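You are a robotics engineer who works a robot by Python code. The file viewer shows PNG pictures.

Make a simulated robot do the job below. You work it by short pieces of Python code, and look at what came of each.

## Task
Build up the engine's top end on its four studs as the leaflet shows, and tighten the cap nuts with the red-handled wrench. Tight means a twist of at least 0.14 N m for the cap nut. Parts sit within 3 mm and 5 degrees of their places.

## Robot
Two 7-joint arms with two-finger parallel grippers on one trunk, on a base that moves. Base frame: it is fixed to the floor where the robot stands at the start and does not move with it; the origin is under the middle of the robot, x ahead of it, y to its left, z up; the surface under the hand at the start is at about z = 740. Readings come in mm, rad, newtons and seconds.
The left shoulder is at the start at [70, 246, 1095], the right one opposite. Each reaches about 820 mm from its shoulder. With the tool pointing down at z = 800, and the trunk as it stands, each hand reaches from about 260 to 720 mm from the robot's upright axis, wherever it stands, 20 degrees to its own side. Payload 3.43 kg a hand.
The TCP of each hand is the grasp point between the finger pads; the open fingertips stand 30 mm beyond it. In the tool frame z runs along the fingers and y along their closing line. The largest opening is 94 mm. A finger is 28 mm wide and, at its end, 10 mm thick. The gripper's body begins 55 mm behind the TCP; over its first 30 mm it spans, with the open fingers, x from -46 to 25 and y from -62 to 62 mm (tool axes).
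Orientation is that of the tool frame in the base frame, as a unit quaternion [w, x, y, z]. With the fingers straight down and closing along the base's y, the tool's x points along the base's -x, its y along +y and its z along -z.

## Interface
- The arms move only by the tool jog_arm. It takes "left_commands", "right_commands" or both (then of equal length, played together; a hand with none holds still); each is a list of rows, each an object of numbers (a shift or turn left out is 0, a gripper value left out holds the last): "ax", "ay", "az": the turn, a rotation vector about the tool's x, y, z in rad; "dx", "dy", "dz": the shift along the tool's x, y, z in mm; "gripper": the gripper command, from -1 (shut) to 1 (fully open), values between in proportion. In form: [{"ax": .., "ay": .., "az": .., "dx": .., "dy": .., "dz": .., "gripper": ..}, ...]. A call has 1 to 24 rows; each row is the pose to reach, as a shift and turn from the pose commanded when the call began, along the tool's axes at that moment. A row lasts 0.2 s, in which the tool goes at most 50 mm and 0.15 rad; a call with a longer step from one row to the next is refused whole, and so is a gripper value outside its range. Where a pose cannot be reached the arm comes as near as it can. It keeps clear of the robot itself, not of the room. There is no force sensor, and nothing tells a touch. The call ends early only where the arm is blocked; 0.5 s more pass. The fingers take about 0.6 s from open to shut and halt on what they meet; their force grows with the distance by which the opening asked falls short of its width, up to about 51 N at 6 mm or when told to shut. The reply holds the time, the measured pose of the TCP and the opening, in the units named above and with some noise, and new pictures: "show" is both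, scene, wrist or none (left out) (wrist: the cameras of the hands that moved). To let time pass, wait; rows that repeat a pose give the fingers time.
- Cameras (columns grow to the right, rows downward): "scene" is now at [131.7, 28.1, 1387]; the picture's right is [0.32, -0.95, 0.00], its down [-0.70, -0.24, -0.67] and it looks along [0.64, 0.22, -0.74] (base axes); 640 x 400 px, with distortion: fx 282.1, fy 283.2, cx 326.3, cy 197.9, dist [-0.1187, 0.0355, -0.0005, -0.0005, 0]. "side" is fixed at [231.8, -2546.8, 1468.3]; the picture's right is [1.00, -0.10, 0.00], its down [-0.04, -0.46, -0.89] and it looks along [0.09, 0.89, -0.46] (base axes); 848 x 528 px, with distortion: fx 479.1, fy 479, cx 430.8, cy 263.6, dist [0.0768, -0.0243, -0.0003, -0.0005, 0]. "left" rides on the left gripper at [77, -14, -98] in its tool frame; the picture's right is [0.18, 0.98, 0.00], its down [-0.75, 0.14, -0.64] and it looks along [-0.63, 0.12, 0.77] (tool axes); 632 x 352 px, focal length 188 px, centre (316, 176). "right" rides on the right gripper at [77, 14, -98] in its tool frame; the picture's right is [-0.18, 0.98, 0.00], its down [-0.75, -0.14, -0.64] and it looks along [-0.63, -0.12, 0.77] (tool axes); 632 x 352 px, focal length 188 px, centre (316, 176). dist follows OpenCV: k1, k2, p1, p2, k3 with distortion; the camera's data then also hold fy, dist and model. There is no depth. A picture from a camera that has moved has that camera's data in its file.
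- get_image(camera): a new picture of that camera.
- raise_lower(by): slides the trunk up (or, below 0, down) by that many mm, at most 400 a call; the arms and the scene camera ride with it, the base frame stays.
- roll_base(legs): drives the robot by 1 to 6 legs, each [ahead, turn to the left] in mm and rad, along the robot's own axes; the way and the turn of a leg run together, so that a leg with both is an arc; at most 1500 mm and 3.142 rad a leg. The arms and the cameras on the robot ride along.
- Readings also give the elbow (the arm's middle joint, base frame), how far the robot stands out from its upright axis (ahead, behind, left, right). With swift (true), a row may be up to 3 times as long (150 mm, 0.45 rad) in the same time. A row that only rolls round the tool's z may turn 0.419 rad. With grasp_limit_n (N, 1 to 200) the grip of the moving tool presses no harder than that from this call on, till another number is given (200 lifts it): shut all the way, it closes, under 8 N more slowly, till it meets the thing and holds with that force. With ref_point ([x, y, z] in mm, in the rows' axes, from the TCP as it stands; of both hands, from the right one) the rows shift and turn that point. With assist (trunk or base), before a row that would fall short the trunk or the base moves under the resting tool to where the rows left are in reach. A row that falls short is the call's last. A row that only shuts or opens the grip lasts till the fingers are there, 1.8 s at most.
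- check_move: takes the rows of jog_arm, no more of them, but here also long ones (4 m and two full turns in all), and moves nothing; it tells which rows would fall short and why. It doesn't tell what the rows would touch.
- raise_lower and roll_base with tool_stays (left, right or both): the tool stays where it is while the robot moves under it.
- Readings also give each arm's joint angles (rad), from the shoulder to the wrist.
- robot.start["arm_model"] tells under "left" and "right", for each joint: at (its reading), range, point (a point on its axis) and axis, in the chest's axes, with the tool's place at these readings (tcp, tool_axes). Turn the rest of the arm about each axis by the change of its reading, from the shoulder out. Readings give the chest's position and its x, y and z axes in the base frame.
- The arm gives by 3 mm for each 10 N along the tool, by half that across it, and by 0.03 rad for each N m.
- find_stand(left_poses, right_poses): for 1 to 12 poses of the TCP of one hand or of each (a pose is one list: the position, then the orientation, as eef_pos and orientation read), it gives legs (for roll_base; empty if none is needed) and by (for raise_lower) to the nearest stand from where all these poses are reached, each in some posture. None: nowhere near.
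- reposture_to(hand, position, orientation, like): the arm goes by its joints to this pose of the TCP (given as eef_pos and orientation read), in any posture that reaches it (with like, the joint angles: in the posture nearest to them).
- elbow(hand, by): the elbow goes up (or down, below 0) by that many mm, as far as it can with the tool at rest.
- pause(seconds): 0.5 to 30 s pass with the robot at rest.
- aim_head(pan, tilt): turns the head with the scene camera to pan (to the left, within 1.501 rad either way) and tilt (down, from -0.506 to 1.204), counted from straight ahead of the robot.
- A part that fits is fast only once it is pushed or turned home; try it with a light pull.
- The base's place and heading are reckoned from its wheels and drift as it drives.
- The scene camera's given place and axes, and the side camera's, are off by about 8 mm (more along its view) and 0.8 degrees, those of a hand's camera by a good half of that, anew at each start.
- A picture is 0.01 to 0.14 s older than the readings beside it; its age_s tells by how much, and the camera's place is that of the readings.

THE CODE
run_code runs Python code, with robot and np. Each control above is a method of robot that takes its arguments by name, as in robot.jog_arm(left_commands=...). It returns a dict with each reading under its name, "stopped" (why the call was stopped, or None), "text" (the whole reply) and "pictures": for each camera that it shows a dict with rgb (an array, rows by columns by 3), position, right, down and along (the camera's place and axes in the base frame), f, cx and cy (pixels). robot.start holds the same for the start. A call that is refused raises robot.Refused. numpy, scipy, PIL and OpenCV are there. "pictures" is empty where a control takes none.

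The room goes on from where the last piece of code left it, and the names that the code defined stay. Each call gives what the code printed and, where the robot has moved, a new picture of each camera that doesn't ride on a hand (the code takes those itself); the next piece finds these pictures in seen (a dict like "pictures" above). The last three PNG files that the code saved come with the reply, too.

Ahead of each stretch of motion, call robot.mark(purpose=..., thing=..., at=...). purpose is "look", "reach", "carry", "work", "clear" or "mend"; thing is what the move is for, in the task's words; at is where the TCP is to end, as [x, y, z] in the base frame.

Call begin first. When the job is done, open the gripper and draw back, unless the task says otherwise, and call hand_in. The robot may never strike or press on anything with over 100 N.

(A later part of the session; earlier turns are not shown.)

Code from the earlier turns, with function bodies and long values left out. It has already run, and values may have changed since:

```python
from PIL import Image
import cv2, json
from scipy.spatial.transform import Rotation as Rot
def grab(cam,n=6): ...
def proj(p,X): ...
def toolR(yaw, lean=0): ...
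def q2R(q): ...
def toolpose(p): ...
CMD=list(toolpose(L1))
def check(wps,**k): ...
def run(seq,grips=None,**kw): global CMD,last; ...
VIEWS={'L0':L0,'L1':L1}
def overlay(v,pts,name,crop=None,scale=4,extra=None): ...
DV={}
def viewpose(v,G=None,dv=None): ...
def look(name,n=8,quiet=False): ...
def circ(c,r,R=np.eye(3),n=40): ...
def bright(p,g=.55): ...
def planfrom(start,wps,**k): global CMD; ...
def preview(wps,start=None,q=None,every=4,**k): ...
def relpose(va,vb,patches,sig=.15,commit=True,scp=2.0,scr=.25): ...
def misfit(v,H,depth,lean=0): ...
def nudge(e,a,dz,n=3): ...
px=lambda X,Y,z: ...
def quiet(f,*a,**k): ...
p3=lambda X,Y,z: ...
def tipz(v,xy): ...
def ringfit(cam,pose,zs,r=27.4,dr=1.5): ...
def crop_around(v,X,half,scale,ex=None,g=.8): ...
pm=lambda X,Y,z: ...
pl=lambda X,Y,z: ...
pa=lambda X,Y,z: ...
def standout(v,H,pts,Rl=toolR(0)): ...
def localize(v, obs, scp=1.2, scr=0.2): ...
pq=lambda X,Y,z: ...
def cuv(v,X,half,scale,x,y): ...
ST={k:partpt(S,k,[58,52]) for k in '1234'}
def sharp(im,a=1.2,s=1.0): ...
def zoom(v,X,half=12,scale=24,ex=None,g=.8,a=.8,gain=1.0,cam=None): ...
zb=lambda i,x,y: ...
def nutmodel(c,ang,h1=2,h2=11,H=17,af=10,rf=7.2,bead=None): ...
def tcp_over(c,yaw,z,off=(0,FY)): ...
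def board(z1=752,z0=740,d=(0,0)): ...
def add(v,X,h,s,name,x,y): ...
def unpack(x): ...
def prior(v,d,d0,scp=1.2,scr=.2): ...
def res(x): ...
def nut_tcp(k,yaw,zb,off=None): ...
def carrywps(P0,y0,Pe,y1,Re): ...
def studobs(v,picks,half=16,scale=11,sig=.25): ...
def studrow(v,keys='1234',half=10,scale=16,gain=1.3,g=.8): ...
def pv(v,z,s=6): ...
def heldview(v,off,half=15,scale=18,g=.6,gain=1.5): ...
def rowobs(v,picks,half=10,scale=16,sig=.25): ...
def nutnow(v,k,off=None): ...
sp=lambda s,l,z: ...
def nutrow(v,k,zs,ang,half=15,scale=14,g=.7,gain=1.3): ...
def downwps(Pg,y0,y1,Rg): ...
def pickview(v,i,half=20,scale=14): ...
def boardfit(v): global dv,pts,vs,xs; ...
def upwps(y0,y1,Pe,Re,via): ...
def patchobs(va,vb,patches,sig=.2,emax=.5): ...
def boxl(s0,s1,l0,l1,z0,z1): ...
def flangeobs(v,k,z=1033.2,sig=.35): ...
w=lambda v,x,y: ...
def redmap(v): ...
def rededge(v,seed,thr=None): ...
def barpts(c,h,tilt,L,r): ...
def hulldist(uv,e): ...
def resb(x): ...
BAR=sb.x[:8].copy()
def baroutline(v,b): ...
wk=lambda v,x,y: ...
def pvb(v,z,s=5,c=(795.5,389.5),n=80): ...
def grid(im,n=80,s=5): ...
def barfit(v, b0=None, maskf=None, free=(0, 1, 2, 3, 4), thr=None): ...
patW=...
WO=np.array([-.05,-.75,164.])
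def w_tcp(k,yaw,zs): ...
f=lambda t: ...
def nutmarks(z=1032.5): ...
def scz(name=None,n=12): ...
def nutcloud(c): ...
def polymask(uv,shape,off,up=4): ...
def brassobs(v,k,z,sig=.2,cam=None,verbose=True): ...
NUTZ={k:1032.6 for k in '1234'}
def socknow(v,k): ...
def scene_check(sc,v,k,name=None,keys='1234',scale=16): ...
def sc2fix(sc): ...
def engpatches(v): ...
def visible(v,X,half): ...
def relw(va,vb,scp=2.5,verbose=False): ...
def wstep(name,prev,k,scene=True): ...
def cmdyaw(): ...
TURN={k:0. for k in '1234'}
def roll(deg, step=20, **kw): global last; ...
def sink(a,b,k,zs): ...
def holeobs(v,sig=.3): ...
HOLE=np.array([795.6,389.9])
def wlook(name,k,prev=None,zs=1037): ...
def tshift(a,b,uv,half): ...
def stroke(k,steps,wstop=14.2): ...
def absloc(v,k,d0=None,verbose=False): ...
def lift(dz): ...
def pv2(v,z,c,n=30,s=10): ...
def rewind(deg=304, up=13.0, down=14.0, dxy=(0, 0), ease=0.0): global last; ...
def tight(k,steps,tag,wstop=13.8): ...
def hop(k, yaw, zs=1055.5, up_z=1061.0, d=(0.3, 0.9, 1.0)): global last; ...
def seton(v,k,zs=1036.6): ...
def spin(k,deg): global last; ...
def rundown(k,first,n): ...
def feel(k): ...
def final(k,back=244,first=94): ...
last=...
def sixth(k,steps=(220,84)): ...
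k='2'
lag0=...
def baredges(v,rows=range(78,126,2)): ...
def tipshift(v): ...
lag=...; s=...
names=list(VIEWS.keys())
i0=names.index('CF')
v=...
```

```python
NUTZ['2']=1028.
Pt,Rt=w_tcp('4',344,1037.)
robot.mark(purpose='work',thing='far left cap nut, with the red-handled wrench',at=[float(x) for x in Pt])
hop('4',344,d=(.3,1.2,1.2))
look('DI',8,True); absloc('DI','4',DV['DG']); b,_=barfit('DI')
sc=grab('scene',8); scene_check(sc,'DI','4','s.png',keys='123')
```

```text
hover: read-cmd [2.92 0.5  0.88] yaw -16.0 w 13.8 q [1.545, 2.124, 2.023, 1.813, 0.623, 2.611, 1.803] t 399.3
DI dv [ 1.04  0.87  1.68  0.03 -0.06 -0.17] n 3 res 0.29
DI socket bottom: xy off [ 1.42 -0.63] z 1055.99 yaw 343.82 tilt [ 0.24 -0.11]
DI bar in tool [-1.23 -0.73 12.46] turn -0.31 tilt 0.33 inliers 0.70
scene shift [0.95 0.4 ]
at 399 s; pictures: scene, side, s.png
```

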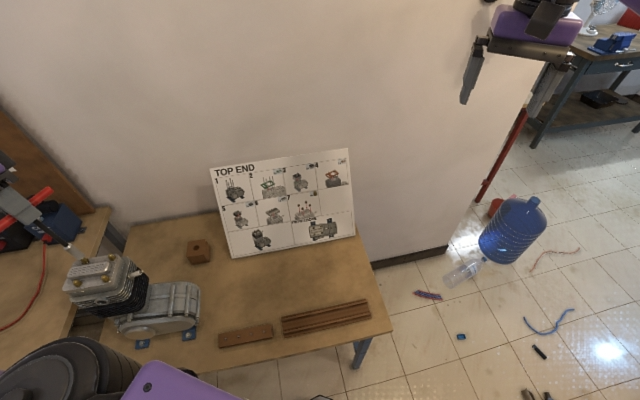

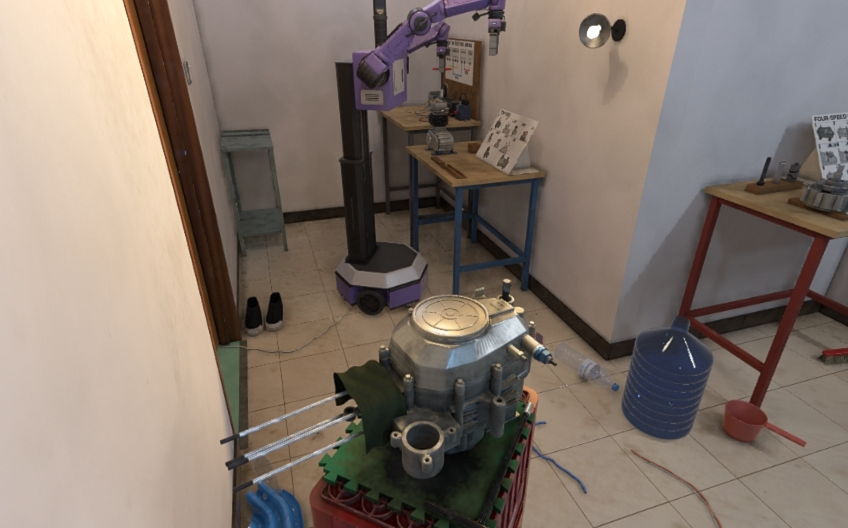

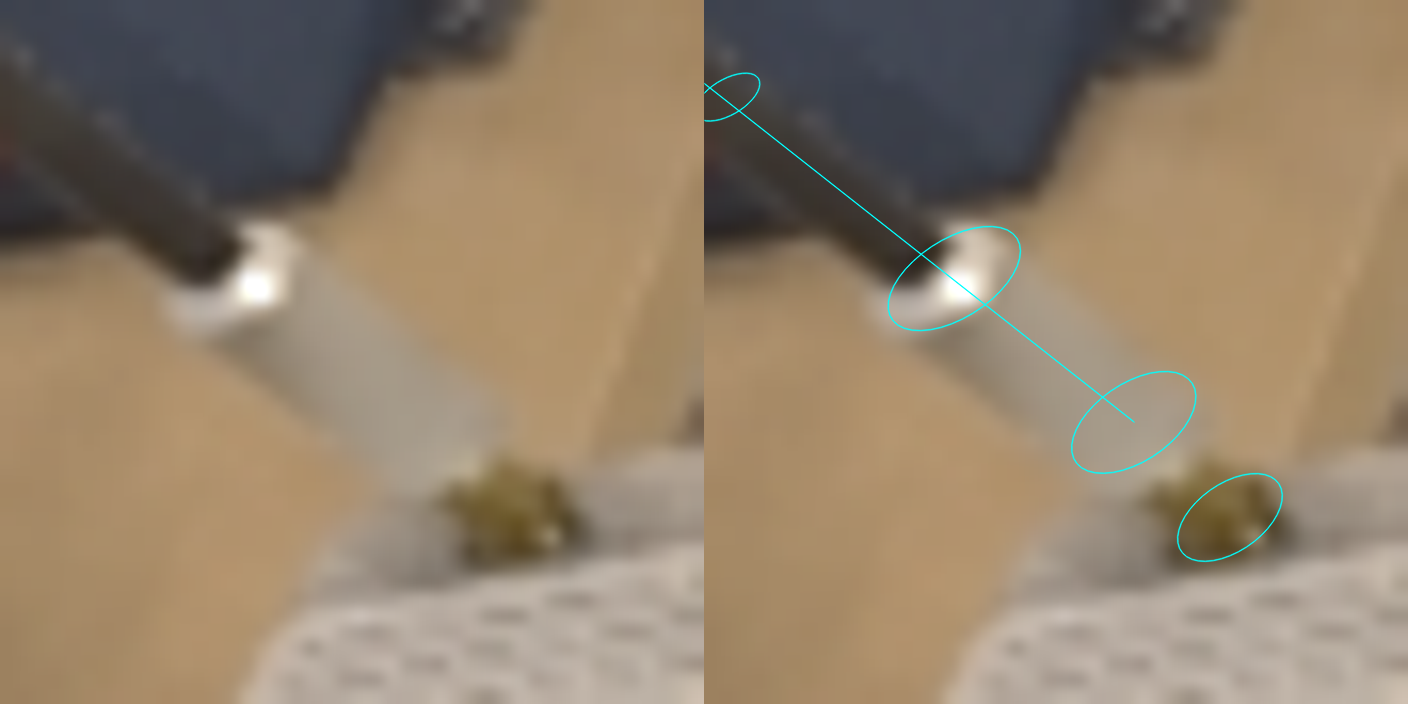

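```python
WO[2]=163.2; WO[0]=-1.4
seton('DI','4',zs=1036.6)
look('DJ',8,True); absloc('DJ','4',DV['DI']); barfit('DJ'); print(last['left_width'],last['left_joint angles'])
print([l for l in last['text'].split('\n') if 'allow' in l])
```

```text
DI socket bottom: xy off [ 1.23 -0.58] z 1055.69 yaw 343.82 tilt [ 0.24 -0.11]
  set on: z read-cmd 2.2
DJ dv [-0.01  0.7   3.55  0.12 -0.17 -0.15] n 3 res 0.48
DJ socket bottom: xy off [-0.37 -0.08] z 1038.88 yaw 343.84 tilt [ 0.35 -0.02]
DJ bar in tool [-1.22 -0.72 12.51] turn -0.29 tilt 0.59 inliers 0.71
13.8 [1.609, 2.14, 1.943, 1.841, 0.627, 2.569, 1.836]
["left joints allow a turn about the tool's z of: [5.061, -1.396]"]
at 401 s; pictures: scene, side
```

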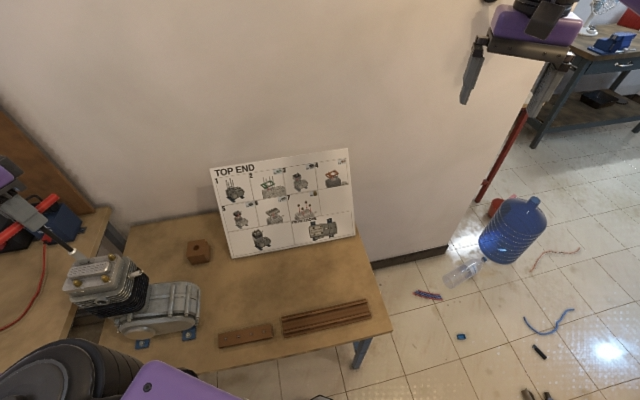

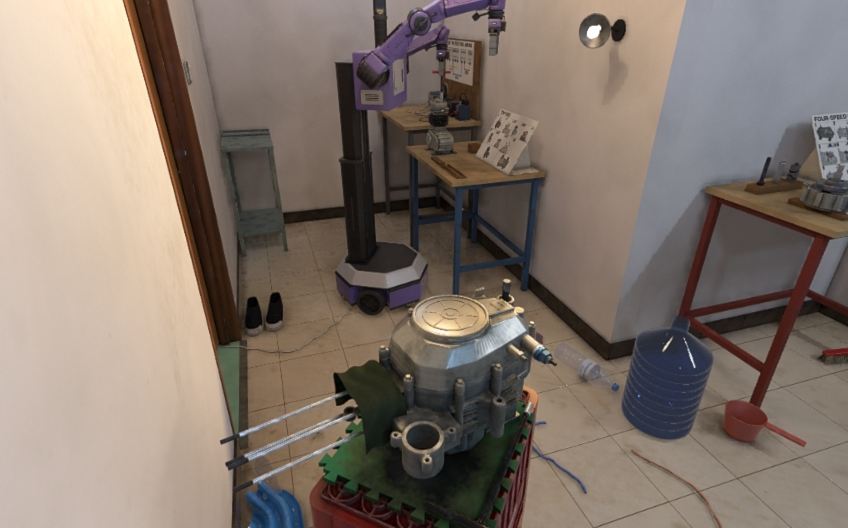

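```python
for v in ['CJ','DC','DH','DI','DJ']:
    p=VIEWS[v]; print(v,'read z',p['reading'][0][2],'cam z %.1f'%toolpose(p)[0][2],'cmd z %.1f'%p['cmd'][0][2],'DV',DV.get(v))
    barfit(v)
relw('DI','DJ'); socknow('DJ','4')
sc2=grab('scene',8); scene_check(sc2,'DJ','4','s.png',keys='123')
sink(sc,sc2,'4',1047)
```

```text
CJ read z 1202.5 cam z 1201.0 cmd z 1198.4 DV [-0.43  0.39  4.7   0.39 -0.25 -0.21]
CJ bar in tool [-0.19 -0.74 14.7 ] turn -0.20 tilt 0.71 inliers 0.69
DC read z 1200.2 cam z 1200.1 cmd z 1198.4 DV [0.44 0.64 2.02 0.29 0.34 0.01]
DC bar in tool [-0.36 -0.69 12.3 ] turn -0.35 tilt 0.12 inliers 0.71
DH read z 1200.7 cam z 1199.2 cmd z 1198.9 DV [ 0.43  1.75  1.81  0.07 -0.05  0.02]
DH bar in tool [-1.45 -0.71 11.79] turn -0.23 tilt 0.73 inliers 0.69
DI read z 1218.1 cam z 1217.2 cmd z 1217.2 DV [ 1.04  0.87  1.68  0.03 -0.06 -0.17]
DI bar in tool [-1.23 -0.73 12.46] turn -0.31 tilt 0.33 inliers 0.70
DJ read z 1200.7 cam z 1201.0 cmd z 1198.5 DV [-0.01  0.7   3.55  0.12 -0.17 -0.15]
DJ bar in tool [-1.22 -0.72 12.51] turn -0.29 tilt 0.59 inliers 0.71
DJ dv [ 0.53  0.56  3.25  0.16 -0.02 -0.12] +- [0.19 0.18 0.43 0.05 0.06 0.06] res px [0.22 0.05 0.17 0.08 2.59 0.06 0.18]
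DJ dv [ 0.53  0.56  3.25  0.16 -0.02 -0.12] patches 8
DJ socket bottom: xy off [-0.25 -0.11] z 1038.57 yaw 343.87 tilt [0.21 0.02]
scene shift [0.85 0.43]
   scene: dz -16.52 lateral -1.85 (ref shift [-0.   -0.02])
at 401 s; pictures: s.png
```

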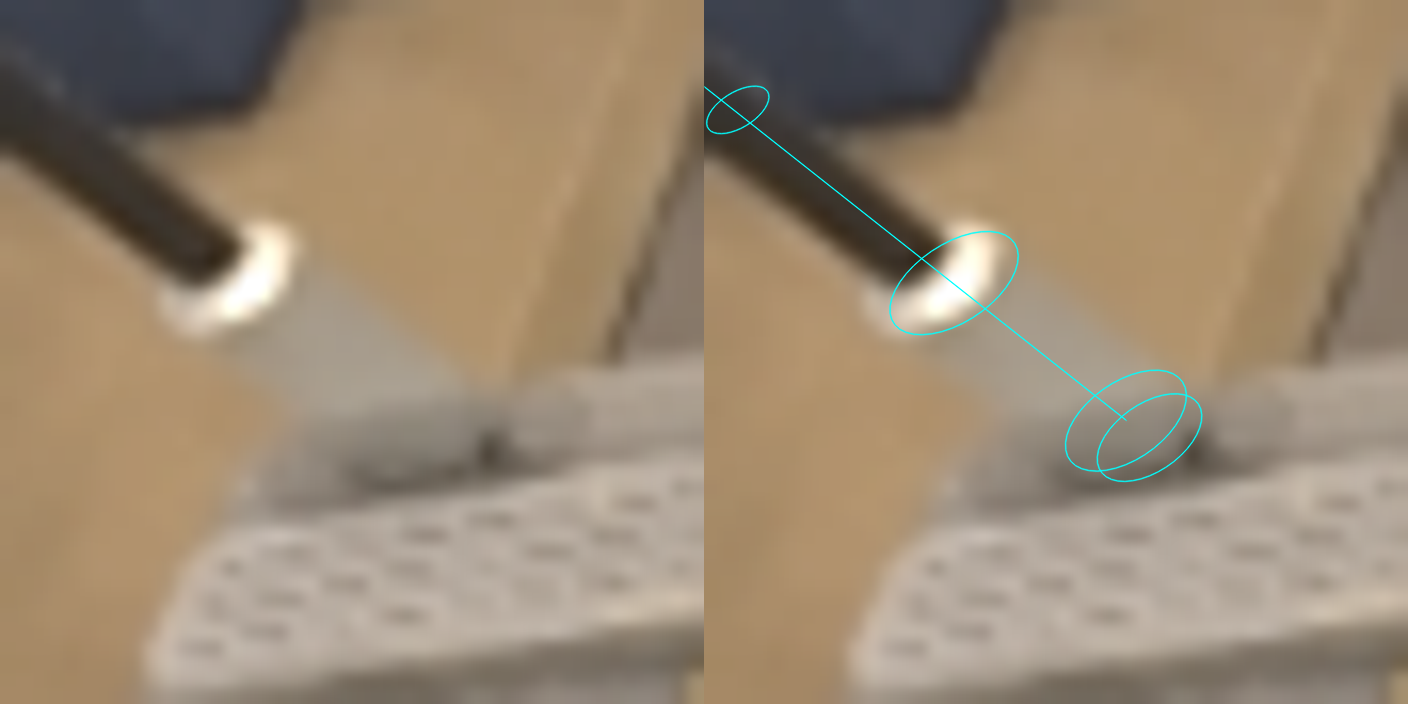

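```python
ok=rundown('4',275,4); print(ok,TURN)
lag,v=feel('4'); absloc(v,'4',DV['DJ']); print('tip',tipshift(v))
```

```text
turned 275.0 width 13.8 J7 -2.66 z read-cmd 1.5 yaw read-cmd -0.03 t 403.7
False {'1': 1954.0, '2': 2027.0, '3': 1902.081286999988, '4': 275.0}
F20 bar in tool [-0.66 -0.79 11.28] turn -0.17 tilt 1.67 inliers 0.67
F20 dv [-0.03  0.55  1.88 -0.13 -0.21  0.  ] n 4 res 0.23
F20 socket bottom: xy off [-0.21  1.21] z 1037.21 yaw 68.99 tilt [ 0.4  -0.27]
tip 0.19425328715635715
at 404 s; pictures: scene, side
```

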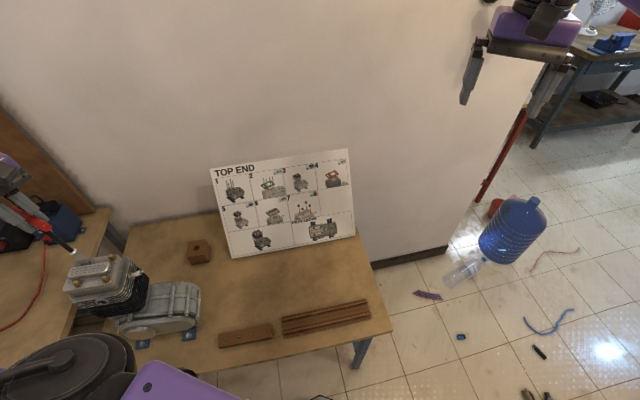

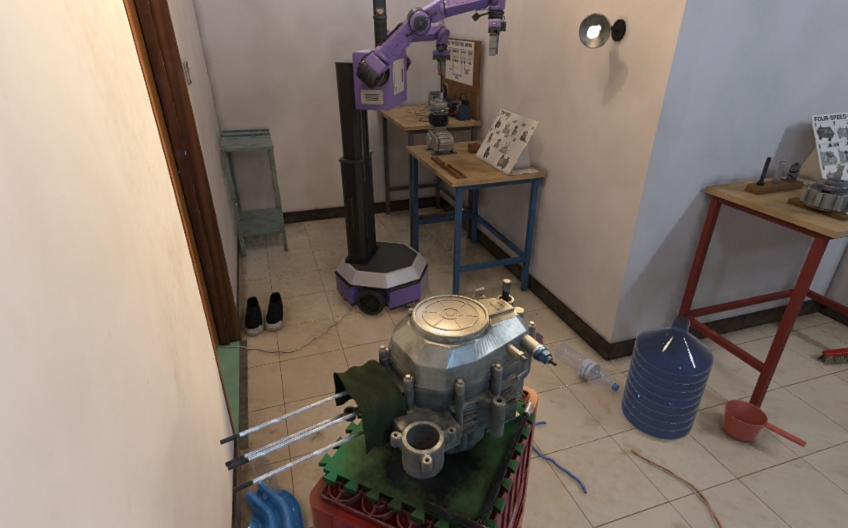

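```python
WMAX=14.1
def spin(k,deg):
    global last
    n=int(np.ceil(np.radians(deg)/.41))+1; wv=np.ones(n); wv[0]=.5; wv[-1]=.5; a=np.radians(deg)*np.cumsum(wv)/wv.sum()
    last=robot.jog_arm(left_commands=[{'az':float(x)} for x in a]); CMD[1]=CMD[1]@Rot.from_euler('z',deg,degrees=True).as_matrix(); TURN[k]+=deg
    R=q2R(last['left_orientation']); e=(np.degrees(np.arctan2(-R[1,0],-R[0,0]))-cmdyaw()+180)%360-180
    print('  turned',TURN[k],'width',last['left_width'],'J7',last['left_joint angles'][6],'z read-cmd %.1f'%(last['left_eef_pos'][2]-CMD[0][2]),'yaw read-cmd %.2f'%e,'t',last['t'])
    if last['stopped']: print('STOPPED',last['stopped'],last['text'])
    return not last['stopped'] and abs(e)<1.5 and last['left_width']<WMAX
ok=rundown('4',0,4); print(ok,TURN)
lag,v=feel('4'); absloc(v,'4',DV['F20']); print('tip',tipshift(v))
```

```text
set on: z read-cmd 2.2 yaw 13.0 q [1.621, 2.136, 1.934, 1.838, 0.613, 2.58, 2.337] t 408.0
  turned 575.0 width 13.8 J7 -2.646 z read-cmd 1.0 yaw read-cmd -0.03 t 411.4
  set on: z read-cmd 2.4 yaw 13.0 q [1.609, 2.138, 1.943, 1.836, 0.625, 2.571, 2.34] t 415.6
  turned 875.0 width 13.8 J7 -2.648 z read-cmd 0.6 yaw read-cmd 0.13 t 419.1
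  set on: z read-cmd 1.4 yaw 13.0 q [1.642, 2.138, 1.916, 1.845, 0.604, 2.578, 2.335] t 423.4
  turned 1175.0 width 13.8 J7 -2.648 z read-cmd 1.2 yaw read-cmd 0.22 t 426.7
  set on: z read-cmd 1.9 yaw 13.0 q [1.642, 2.136, 1.915, 1.847, 0.593, 2.588, 2.33] t 431.8
  turned 1475.0 width 13.8 J7 -2.653 z read-cmd 2.1 yaw read-cmd 0.06 t 435.0
True {'1': 1954.0, '2': 2027.0, '3': 1902.081286999988, '4': 1475.0}
F21 bar in tool [-0.7  -0.81 11.  ] turn -0.21 tilt 1.62 inliers 0.66
F21 dv [-0.18  0.98  1.23 -0.1  -0.14 -0.06] n 4 res 0.21
F21 socket bottom: xy off [-0.58  1.73] z 1033.35 yaw 68.93 tilt [ 0.32 -0.24]
tip 0.20443547476573087
at 435 s; pictures: scene, side
```

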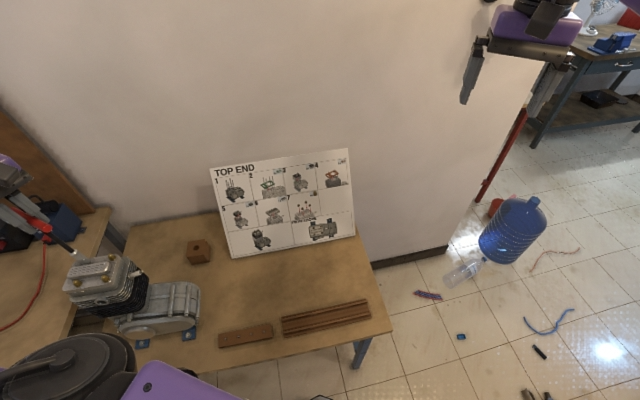

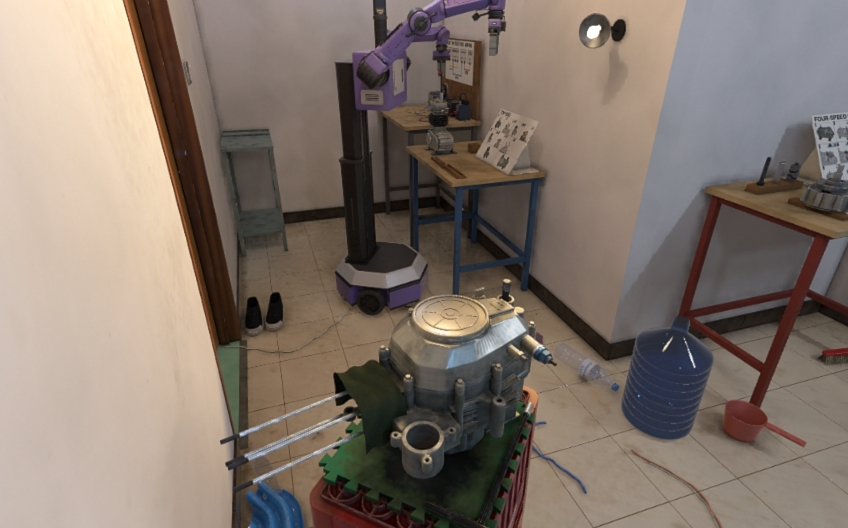

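```python
k='4'
rewind(304,13,13.8); TURN[k]-=4
if last['stopped'] or last['left_eef_pos'][2]-CMD[0][2]>4: print('socket not home?')
else:
    spin(k,304); lag,v=feel(k); print('tip %.2f'%tipshift(v)); absloc(v,'4',DV['F21'])
```

```text
set on: z read-cmd 1.3 yaw 13.0 q [1.641, 2.145, 1.913, 1.848, 0.618, 2.562, 2.347] t 439.4
  turned 1775.0 width 13.8 J7 -2.651 z read-cmd 1.1 yaw read-cmd -0.10 t 442.8
F22 bar in tool [-0.64 -0.8  10.62] turn -0.19 tilt 1.64 inliers 0.66
tip 0.21
F22 dv [-0.44  0.96  0.98 -0.02 -0.03 -0.14] n 4 res 0.11
F22 socket bottom: xy off [-1.14  1.93] z 1032.30 yaw 68.85 tilt [ 0.21 -0.16]
at 443 s; pictures: scene, side
```

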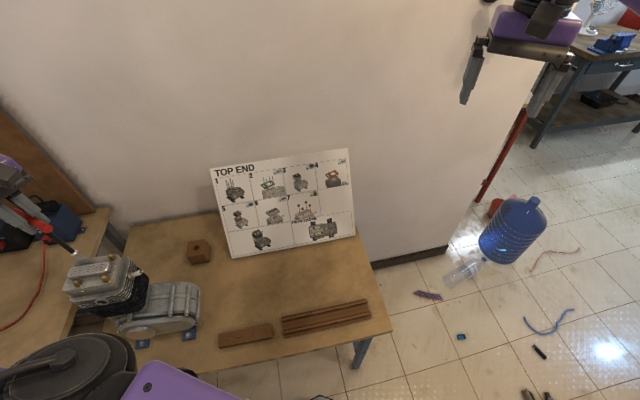

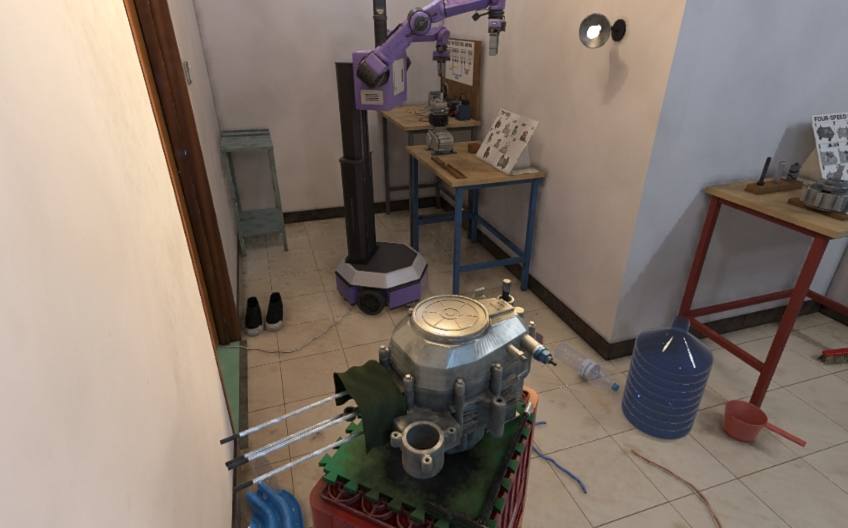

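```python
rewind(304,13,13.3); TURN[k]-=4
if last['stopped'] or last['left_eef_pos'][2]-CMD[0][2]>4: print('socket not home?')
else:
    lag0,v=feel(k); s0=tipshift(v); print('tip0 %.2f'%s0)
    spin(k,115); lag,v=feel(k); print('dlag %.2f tip %.2f'%(lag-lag0,tipshift(v)))
```

```text
set on: z read-cmd 0.8 yaw 13.0 q [1.66, 2.143, 1.901, 1.854, 0.59, 2.58, 2.334] t 447.1
F23 bar in tool [-0.92 -0.75 11.79] turn -0.26 tilt 0.31 inliers 0.66
tip0 -0.01
  turned 1886.0 width 13.9 J7 0.545 z read-cmd 1.4 yaw read-cmd 0.07 t 448.8
F24 bar in tool [-1.25 -0.38 14.15] turn 0.48 tilt -1.38 inliers 0.46
dlag 0.74 tip 0.55
at 449 s; pictures: scene, side
```

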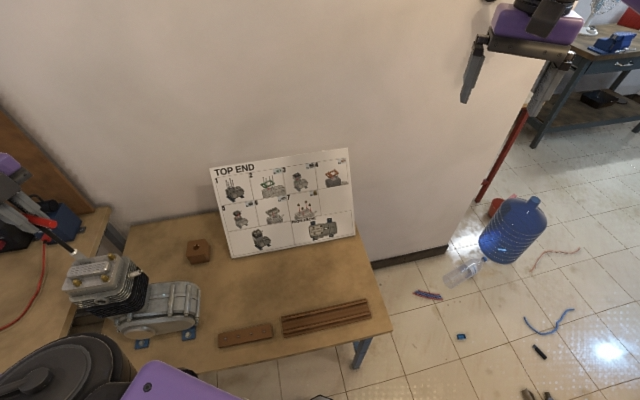

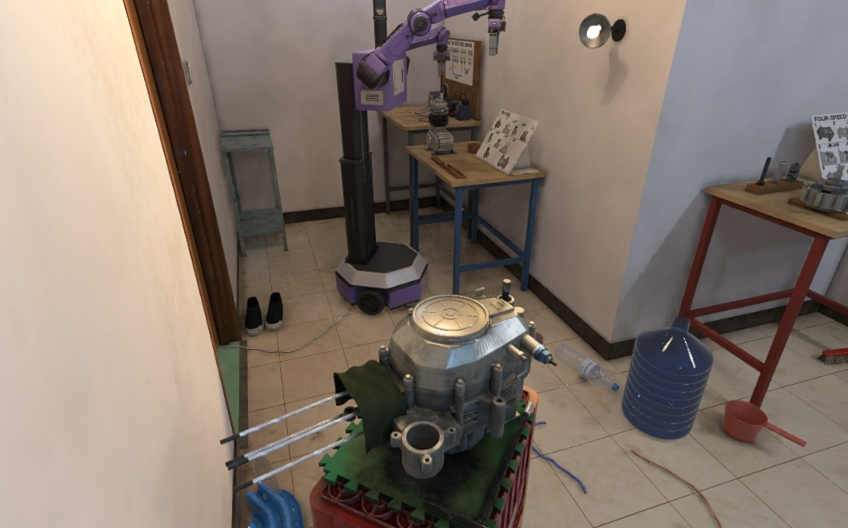

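```python
d=35
for i in range(6):
    spin(k,d); lag,v=feel(k); s=tipshift(v); print('dlag %.2f tip %.2f'%(lag-lag0,s))
    if s>=2.5 or last['left_width']>=14.4: break
    d=25 if s<1.0 else 18
```

```text
turned 1921.0 width 13.9 J7 -0.037 z read-cmd 1.3 yaw read-cmd 0.33 t 449.9
F25 bar in tool [-1.23 -0.61 12.33] turn 0.21 tilt 1.76 inliers 0.67
dlag 0.47 tip 0.46
  turned 1946.0 width 13.7 J7 -0.438 z read-cmd 1.3 yaw read-cmd 0.87 t 451.0
F26 bar in tool [-1.21 -0.43 12.63] turn 0.68 tilt 0.71 inliers 0.66
dlag 0.94 tip 1.10
  turned 1964.0 width 14.0 J7 -0.742 z read-cmd 0.7 yaw read-cmd 0.46 t 452.1
F27 bar in tool [-1.13 -0.35 12.53] turn 1.32 tilt 0.68 inliers 0.68
dlag 1.58 tip 1.93
  turned 1982.0 width 14.1 J7 -1.047 z read-cmd 0.7 yaw read-cmd 0.62 t 452.9
F28 bar in tool [-0.95 -0.37 12.09] turn 1.67 tilt 0.68 inliers 0.63
dlag 1.93 tip 2.68
at 453 s; pictures: scene, side
```

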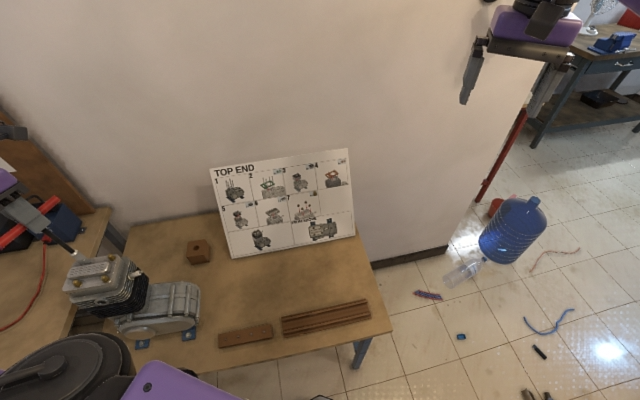

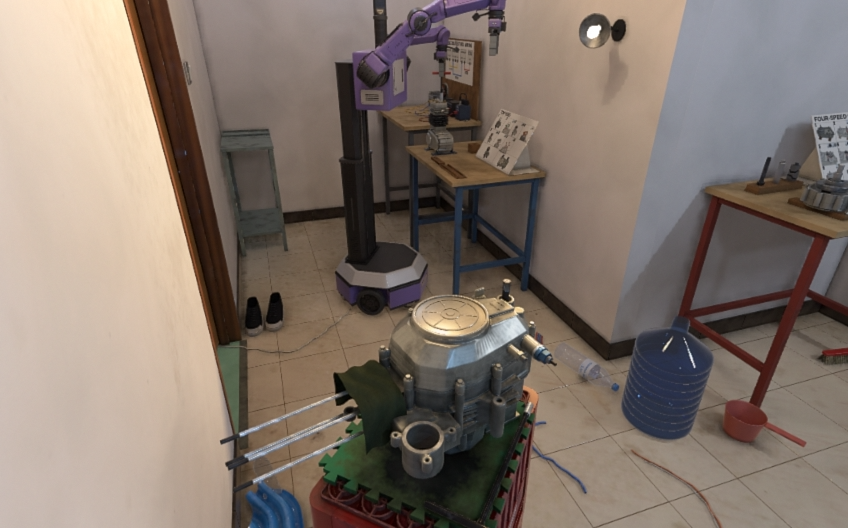

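```python
spin(k,12); lag,v=feel(k); s=tipshift(v); print('dlag %.2f tip %.2f'%(lag-lag0,s), 'yaw',cmdyaw()%360)
absloc(v,'4',DV['F22'])
for v_ in ('CE','CF'):
    P,R=viewpose(v_); print(v_,P,VIEWS[v_]['cmd'][0],VIEWS[v_]['reading'][0],DV.get(v_),VIEWS[v_]['q'])
print(HOLE,BAR)
```

```text
turned 1994.0 width 14.3 J7 -1.255 z read-cmd 0.7 yaw read-cmd 0.57 t 453.7
F29 bar in tool [-0.77 -0.37 12.37] turn 2.20 tilt 0.72 inliers 0.57
dlag 2.46 tip 3.45 yaw 150.00032203604695
F29 dv [ 1.21 -0.37  0.7  -0.33  0.05  0.63] n 2 res 0.12
F29 socket bottom: xy off [-1.76  0.03] z 1031.71 yaw 150.62 tilt [ 0.14 -0.47]
CE [796.02 390.25 918.17] [793.68 389.92 917.04] [796.8 390.3 918.2] [ 0.99  0.96  1.43 -0.03  0.03 -0.03] [1.553, 1.508, 1.407, 1.466, 1.087, 1.669, 1.834]
CF [795.29 390.26 996.95] [793.68 389.92 997.04] [794.9 389.9 997.6] [ 0.19  1.05  0.21 -0.06 -0.   -0.07] [1.487, 1.51, 1.471, 1.47, 1.084, 1.665, 1.836]
[795.6 389.9] [795.31 389.81 903.65 299.05  -0.33 108.38   6.71  -0.34]
at 454 s; pictures: scene, side
```

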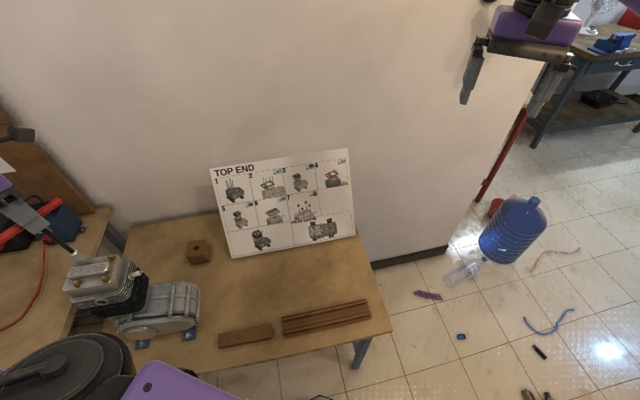

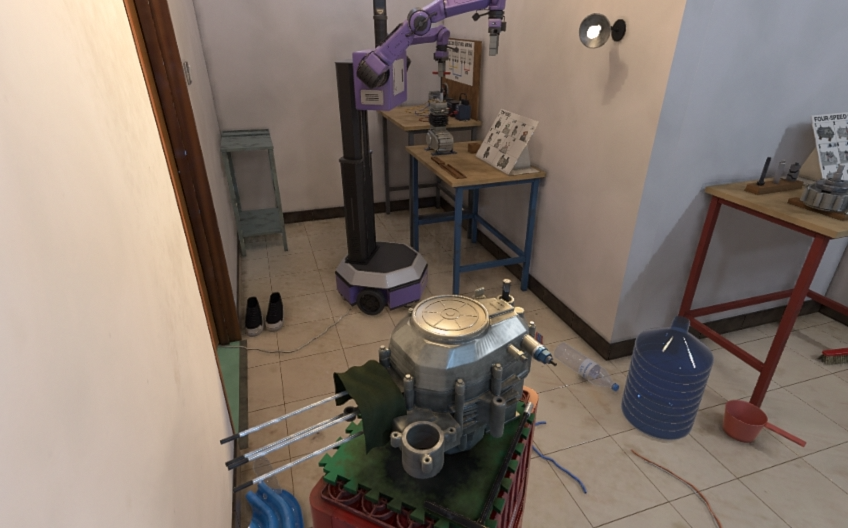

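```python
NUTZ['4']=1028.
P0=CMD[0].copy(); R0=CMD[1].copy(); y0=cmdyaw()%360
print(P0,y0,last['chest position'])
WO=np.array([-1.4,-.75,163.1])
Rh=toolR(299); Ph=np.r_[HOLE,0]-Rh@WO; Ph[2]=972.
print('hover true',Ph, 'CF cmd-true', VIEWS['CF']['cmd'][0]-viewpose('CF')[0])
Pc=Ph+(VIEWS['CF']['cmd'][0]-viewpose('CF')[0]); Rc=VIEWS['CF']['cmd'][1]
Rz=lambda a:R0@Rot.from_euler('z',-a,degrees=True).as_matrix()
start=(P0+[0,0,30],Rz(8))
wps=[(np.array([640,470,1228.]),Rz(45)),(np.array([700,430,1218.]),Rz(85)),(np.array([756,404,1150.]),Rz(120)),(np.r_[Pc[:2],1030.],Rc),(Pc,Rc)]
print(Pc)
e,q=preview(wps,start=start,every=3)
print(check([start]+wps))
```

```text
[ 596.82  497.   1194.23] 150.00032203604695 [201.8, -30.4, 1254.7]
hover true [795.58 391.49 972.  ] CF cmd-true [-1.61 -0.34  0.09]
[793.96 391.15 972.09]
rows 23 min arm-axis to studs 168 min margin 0.25 max err 0.0 max dq 0.18
    2 [ 616.  485. 1227.] [ 1.1   2.22  2.23  1.79  1.13  2.2  -0.86] [ 289.  457. 1342.] 364
    5 [ 641.  469. 1228.] [ 1.1   2.11  2.28  1.76  1.05  2.27 -0.47] [ 316.  464. 1331.] 352
    8 [ 671.  448. 1225.] [ 1.12  1.97  2.31  1.73  0.92  2.36 -0.09] [ 351.  469. 1313.] 329
    11 [ 704.  428. 1217.] [1.19 1.81 2.3  1.68 0.76 2.46 0.27] [ 390.  469. 1291.] 297
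    14 [ 737.  412. 1181.] [1.28 1.7  2.16 1.64 0.75 2.36 0.73] [ 419.  464. 1274.] 267
    17 [ 770.  399. 1123.] [1.27 1.62 2.02 1.58 0.86 2.12 1.25] [ 442.  457. 1263.] 241
    20 [ 794.  391. 1030.] [1.16 1.53 1.9  1.49 1.   1.8  1.78] [ 464.  448. 1248.] 200
    22 [794. 391. 972.] [1.08 1.5  1.84 1.46 1.09 1.6  1.86] [ 471.  444. 1238.] 168
every row is in reach
at 454 s; pictures: scene, side
```

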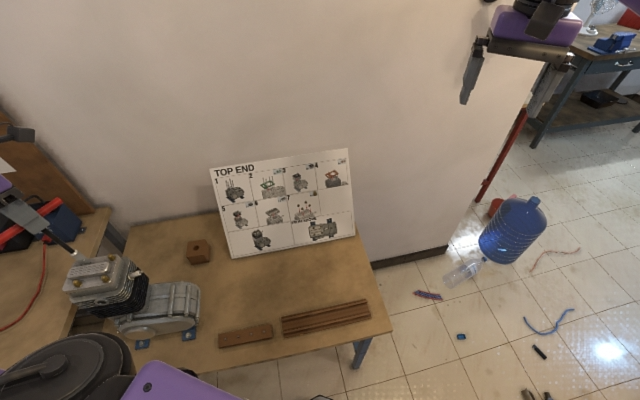

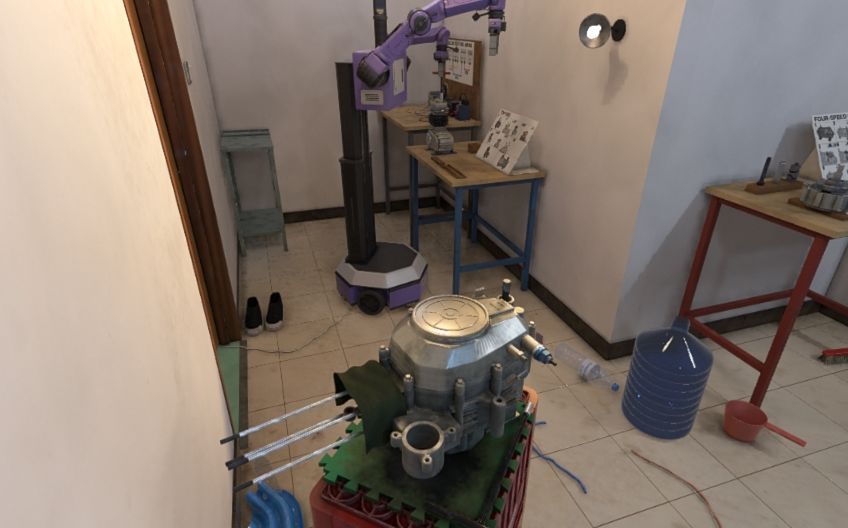

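```python
robot.mark(purpose='carry',thing='red-handled wrench, back to its block',at=[795.6,391.5,916.])
seq=[(P0.copy(),Rz(5)),(P0+[0,0,8],Rz(5)),(P0+[0,0,20],Rz(5)),start]+planfrom(start,wps,wmax=.165,vmax=40)
print(len(seq))
assert len(seq)<=24
run(seq,swift=True)
print(last['stopped'],last['left_eef_pos'],CMD[0],last['left_width'],last['left_joint angles'],last['chest position'])
look('DK',8); b,_=barfit('DK')
sc=grab('scene',8)
Image.fromarray(VIEWS['DK']['rgb']).resize((1264,704),Image.LANCZOS).save('h.png')
print(len(patW))
```

```text
22
None [794.8, 391.2, 974.7] [793.96 391.15 972.09] 13.7 [1.052, 1.491, 1.873, 1.449, 1.079, 1.613, 1.847] [201.8, -29.9, 1255.1]
DK t 459.2 TCP [795.53 390.7  971.94] yaw/lean/roll [-61.26   0.09   0.  ] | meas-cmd [ 1.57 -0.45 -0.14] [-0.07 -0.04 -0.36] | read-cam [-0.73  0.5   2.76] w 13.7
   q [1.052, 1.491, 1.873, 1.449, 1.079, 1.613, 1.847] elbow [473.3, 440.6, 1236.2] chest [201.8, -29.9, 1255.1] base [202.7, -30.3, -0.3]
DK bar in tool [-15.88   2.49  38.9 ] turn 31.65 tilt 16.59 inliers 0.52
7
at 459 s; pictures: scene, side, h.png
```

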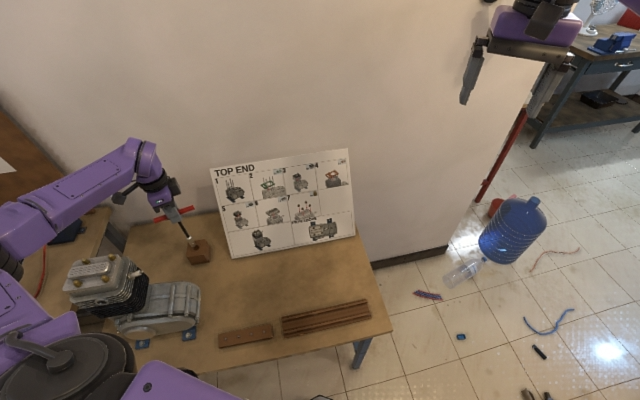

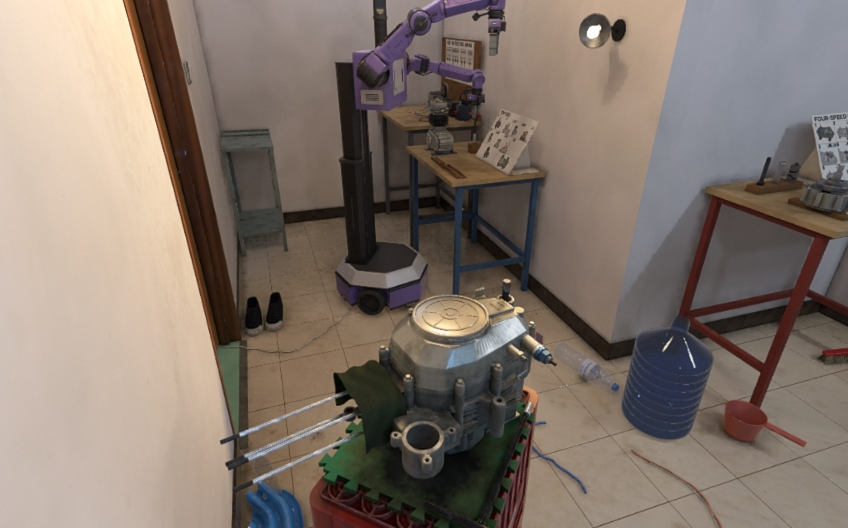

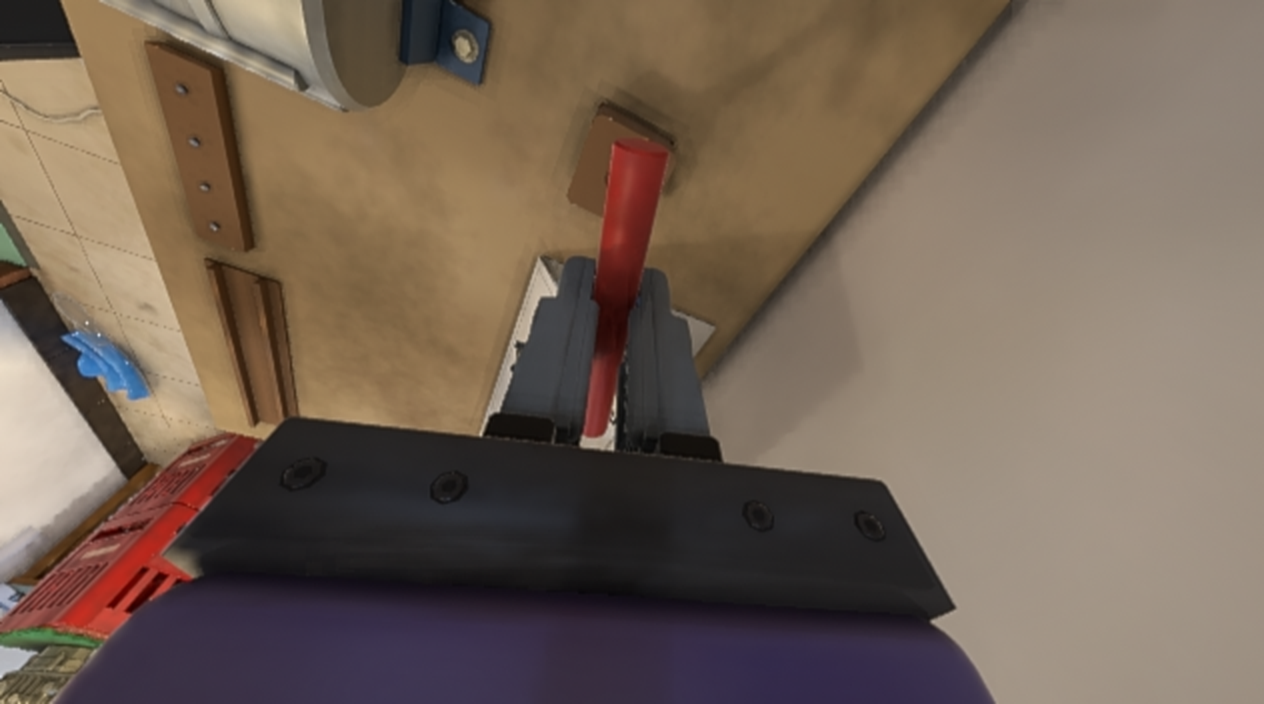

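```python
DV['DK']=DV['CF'].copy()
relpose('CF','DK',[(X,h) for X,h in patW if visible('DK',X,h) and visible('CF',X,h)])
b,_=barfit('DK',thr=.42); barfit('CF',thr=.42); barfit('DI',thr=.42)
P,R=viewpose('DK'); c=P+R@WO; print('socket',c,'off',c[:2]-HOLE,'tilt',np.degrees(R[:2,2]))
uv=np.round(proj(sc,c+[0,0,5])[0]+[.9,.4]).astype(int); crop=(uv[0]-34,uv[1]-40,uv[0]+34,uv[1]+28); sh=np.array([.9,.4])
ex=[circ(c,8.5),circ(c-R[:,2]*35,8.5),np.array([c,c-R[:,2]*150]),circ(np.r_[HOLE,791.],10.5),np.array([np.r_[HOLE,791.],np.r_[HOLE,830.]])]
im=np.hstack([overlay(bright(sc,.8),[],None,crop,12,e)[::-1,::-1] for e in (None,[proj(sc,e)+sh for e in ex])])
Image.fromarray(im).save('s.png')
a=VIEWS['CF']['rgb'][50:240,260:380]; b_=VIEWS['DK']['rgb'][50:240,260:380]; c_=VIEWS['DI']['rgb'][50:240,260:380]
Image.fromarray(np.hstack([a,c_,b_])).resize((1440,760),Image.LANCZOS).save('h.png')
```

```text
[777. 360. 791.] shift [-0.54  1.47] e 0.20
   [551. 171. 755.] shift [2.08 0.51] e 0.41
   [534. 238. 755.] shift [1.32 0.24] e 0.18
   [582.  83. 748.] shift [2.19 1.97] e 0.21
DK dv [ 0.13  0.69  2.14 -0.17 -0.16 -0.41] +- [0.31 0.31 0.46 0.06 0.07 0.05] res px [0.17 0.33 0.09 0.1 ]
DK bar in tool [-39.1    9.26  85.4 ] turn 18.08 tilt -0.39 inliers 0.09
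CF bar in tool [-40.69   8.9   86.05] turn 18.28 tilt -0.27 inliers 0.08
DI bar in tool [-33.17   5.53  73.75] turn 29.12 tilt 0.05 inliers 0.39
socket [795.89 389.12 810.84] off [ 0.29 -0.78] tilt [ 0.14 -0.16]
at 459 s; pictures: s.png, h.png
```

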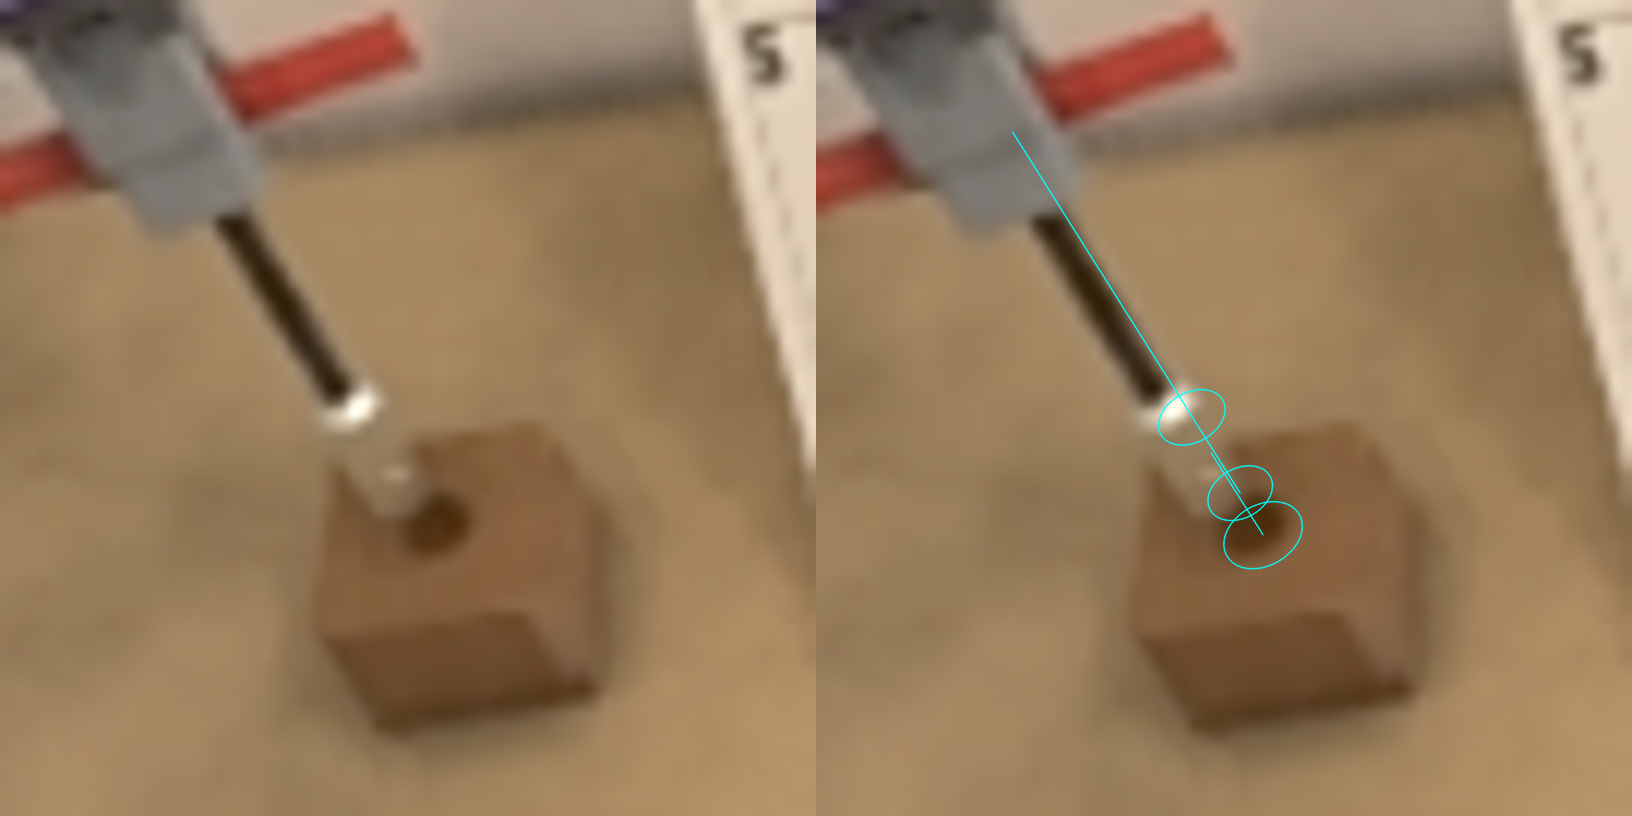

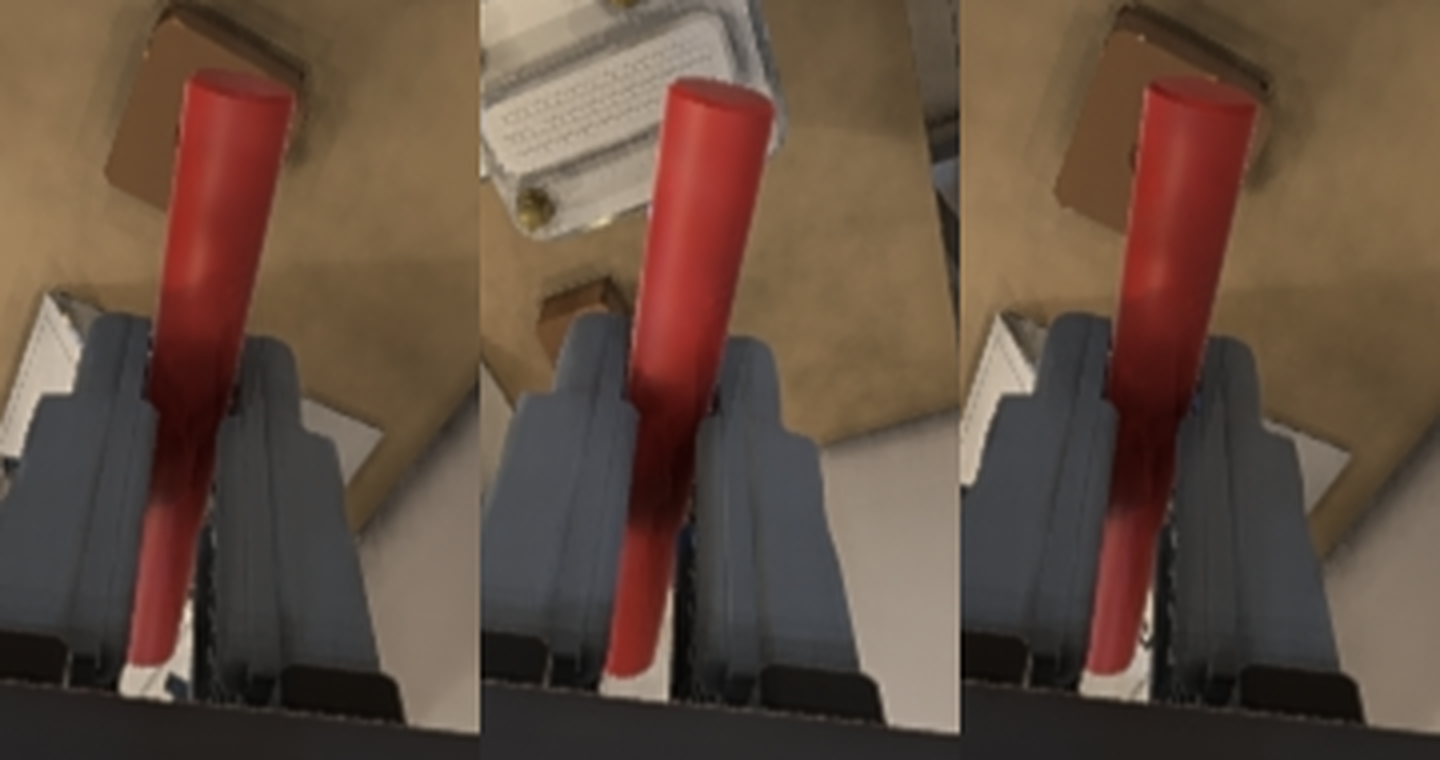

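```python
sc=grab('scene',16)
A=sc2['rgb'].astype(np.float32); B=sc['rgb'].astype(np.float32)
print(sc2['position'],sc['position'])
def reg(A,B,box):
    x0,y0,x1,y1=box; a=cv2.cvtColor(A,cv2.COLOR_RGB2GRAY)[y0:y1,x0:x1]; b=cv2.cvtColor(B,cv2.COLOR_RGB2GRAY)[y0:y1,x0:x1]
    M=np.eye(2,3,dtype=np.float32); cc,M=cv2.findTransformECC(a,b,M,cv2.MOTION_TRANSLATION,(3,100,1e-6),None,1); return M[:,2],cc
print(sc['rgb'].shape, crop)
H,W=A.shape[:2]
rot=lambda I:I[::-1,::-1]
u=proj(sc,np.r_[HOLE,791.])[0]; print('hole px',u)
box=(int(u[0])-70,int(u[1])-15,int(u[0])-25,int(u[1])+60) 
for bx in [box,(int(u[0])-14,int(u[1])-18,int(u[0])+14,int(u[1])-3)]:
    print(reg(A,B,bx))
s_,_=reg(A,B,box)
A2=cv2.warpAffine(A,np.float32([[1,0,s_[0]],[0,1,s_[1]]]),(W,H),flags=cv2.INTER_CUBIC)
x0,y0=int(u[0])-16,int(u[1])-16; x1,y1=x0+40,y0+46
up=lambda I:cv2.resize(I[y0:y1,x0:x1],None,fx=16,fy=16,interpolation=cv2.INTER_CUBIC)
g=B[y0:y1,x0:x0+6].mean()/A2[y0:y1,x0:x0+6].mean()
chr_=lambda I:(I[...,0]-I[...,2])/(I.sum(2)+10)
D=np.clip((chr_(A2)-chr_(B))*900+60,0,255)
im=np.hstack([rot(up(A2))*1.3,rot(up(B))*1.3,np.repeat(rot(up(D))[...,None],3,2)])
Image.fromarray(np.clip(im,0,255).astype(np.uint8)).save('s.png')
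```

```text
[ 335.3  -41.6 1546.4] [ 335.5  -41.5 1547. ]
(400, 640, 3) (np.int64(160), np.int64(204), np.int64(228), np.int64(272))
hole px [195.86 247.68]
(array([0.16, 0.22], dtype=float32), 0.9689461562673021)
(array([-6.36, 10.95], dtype=float32), 0.6390136451230986)
at 459 s; pictures: s.png
```

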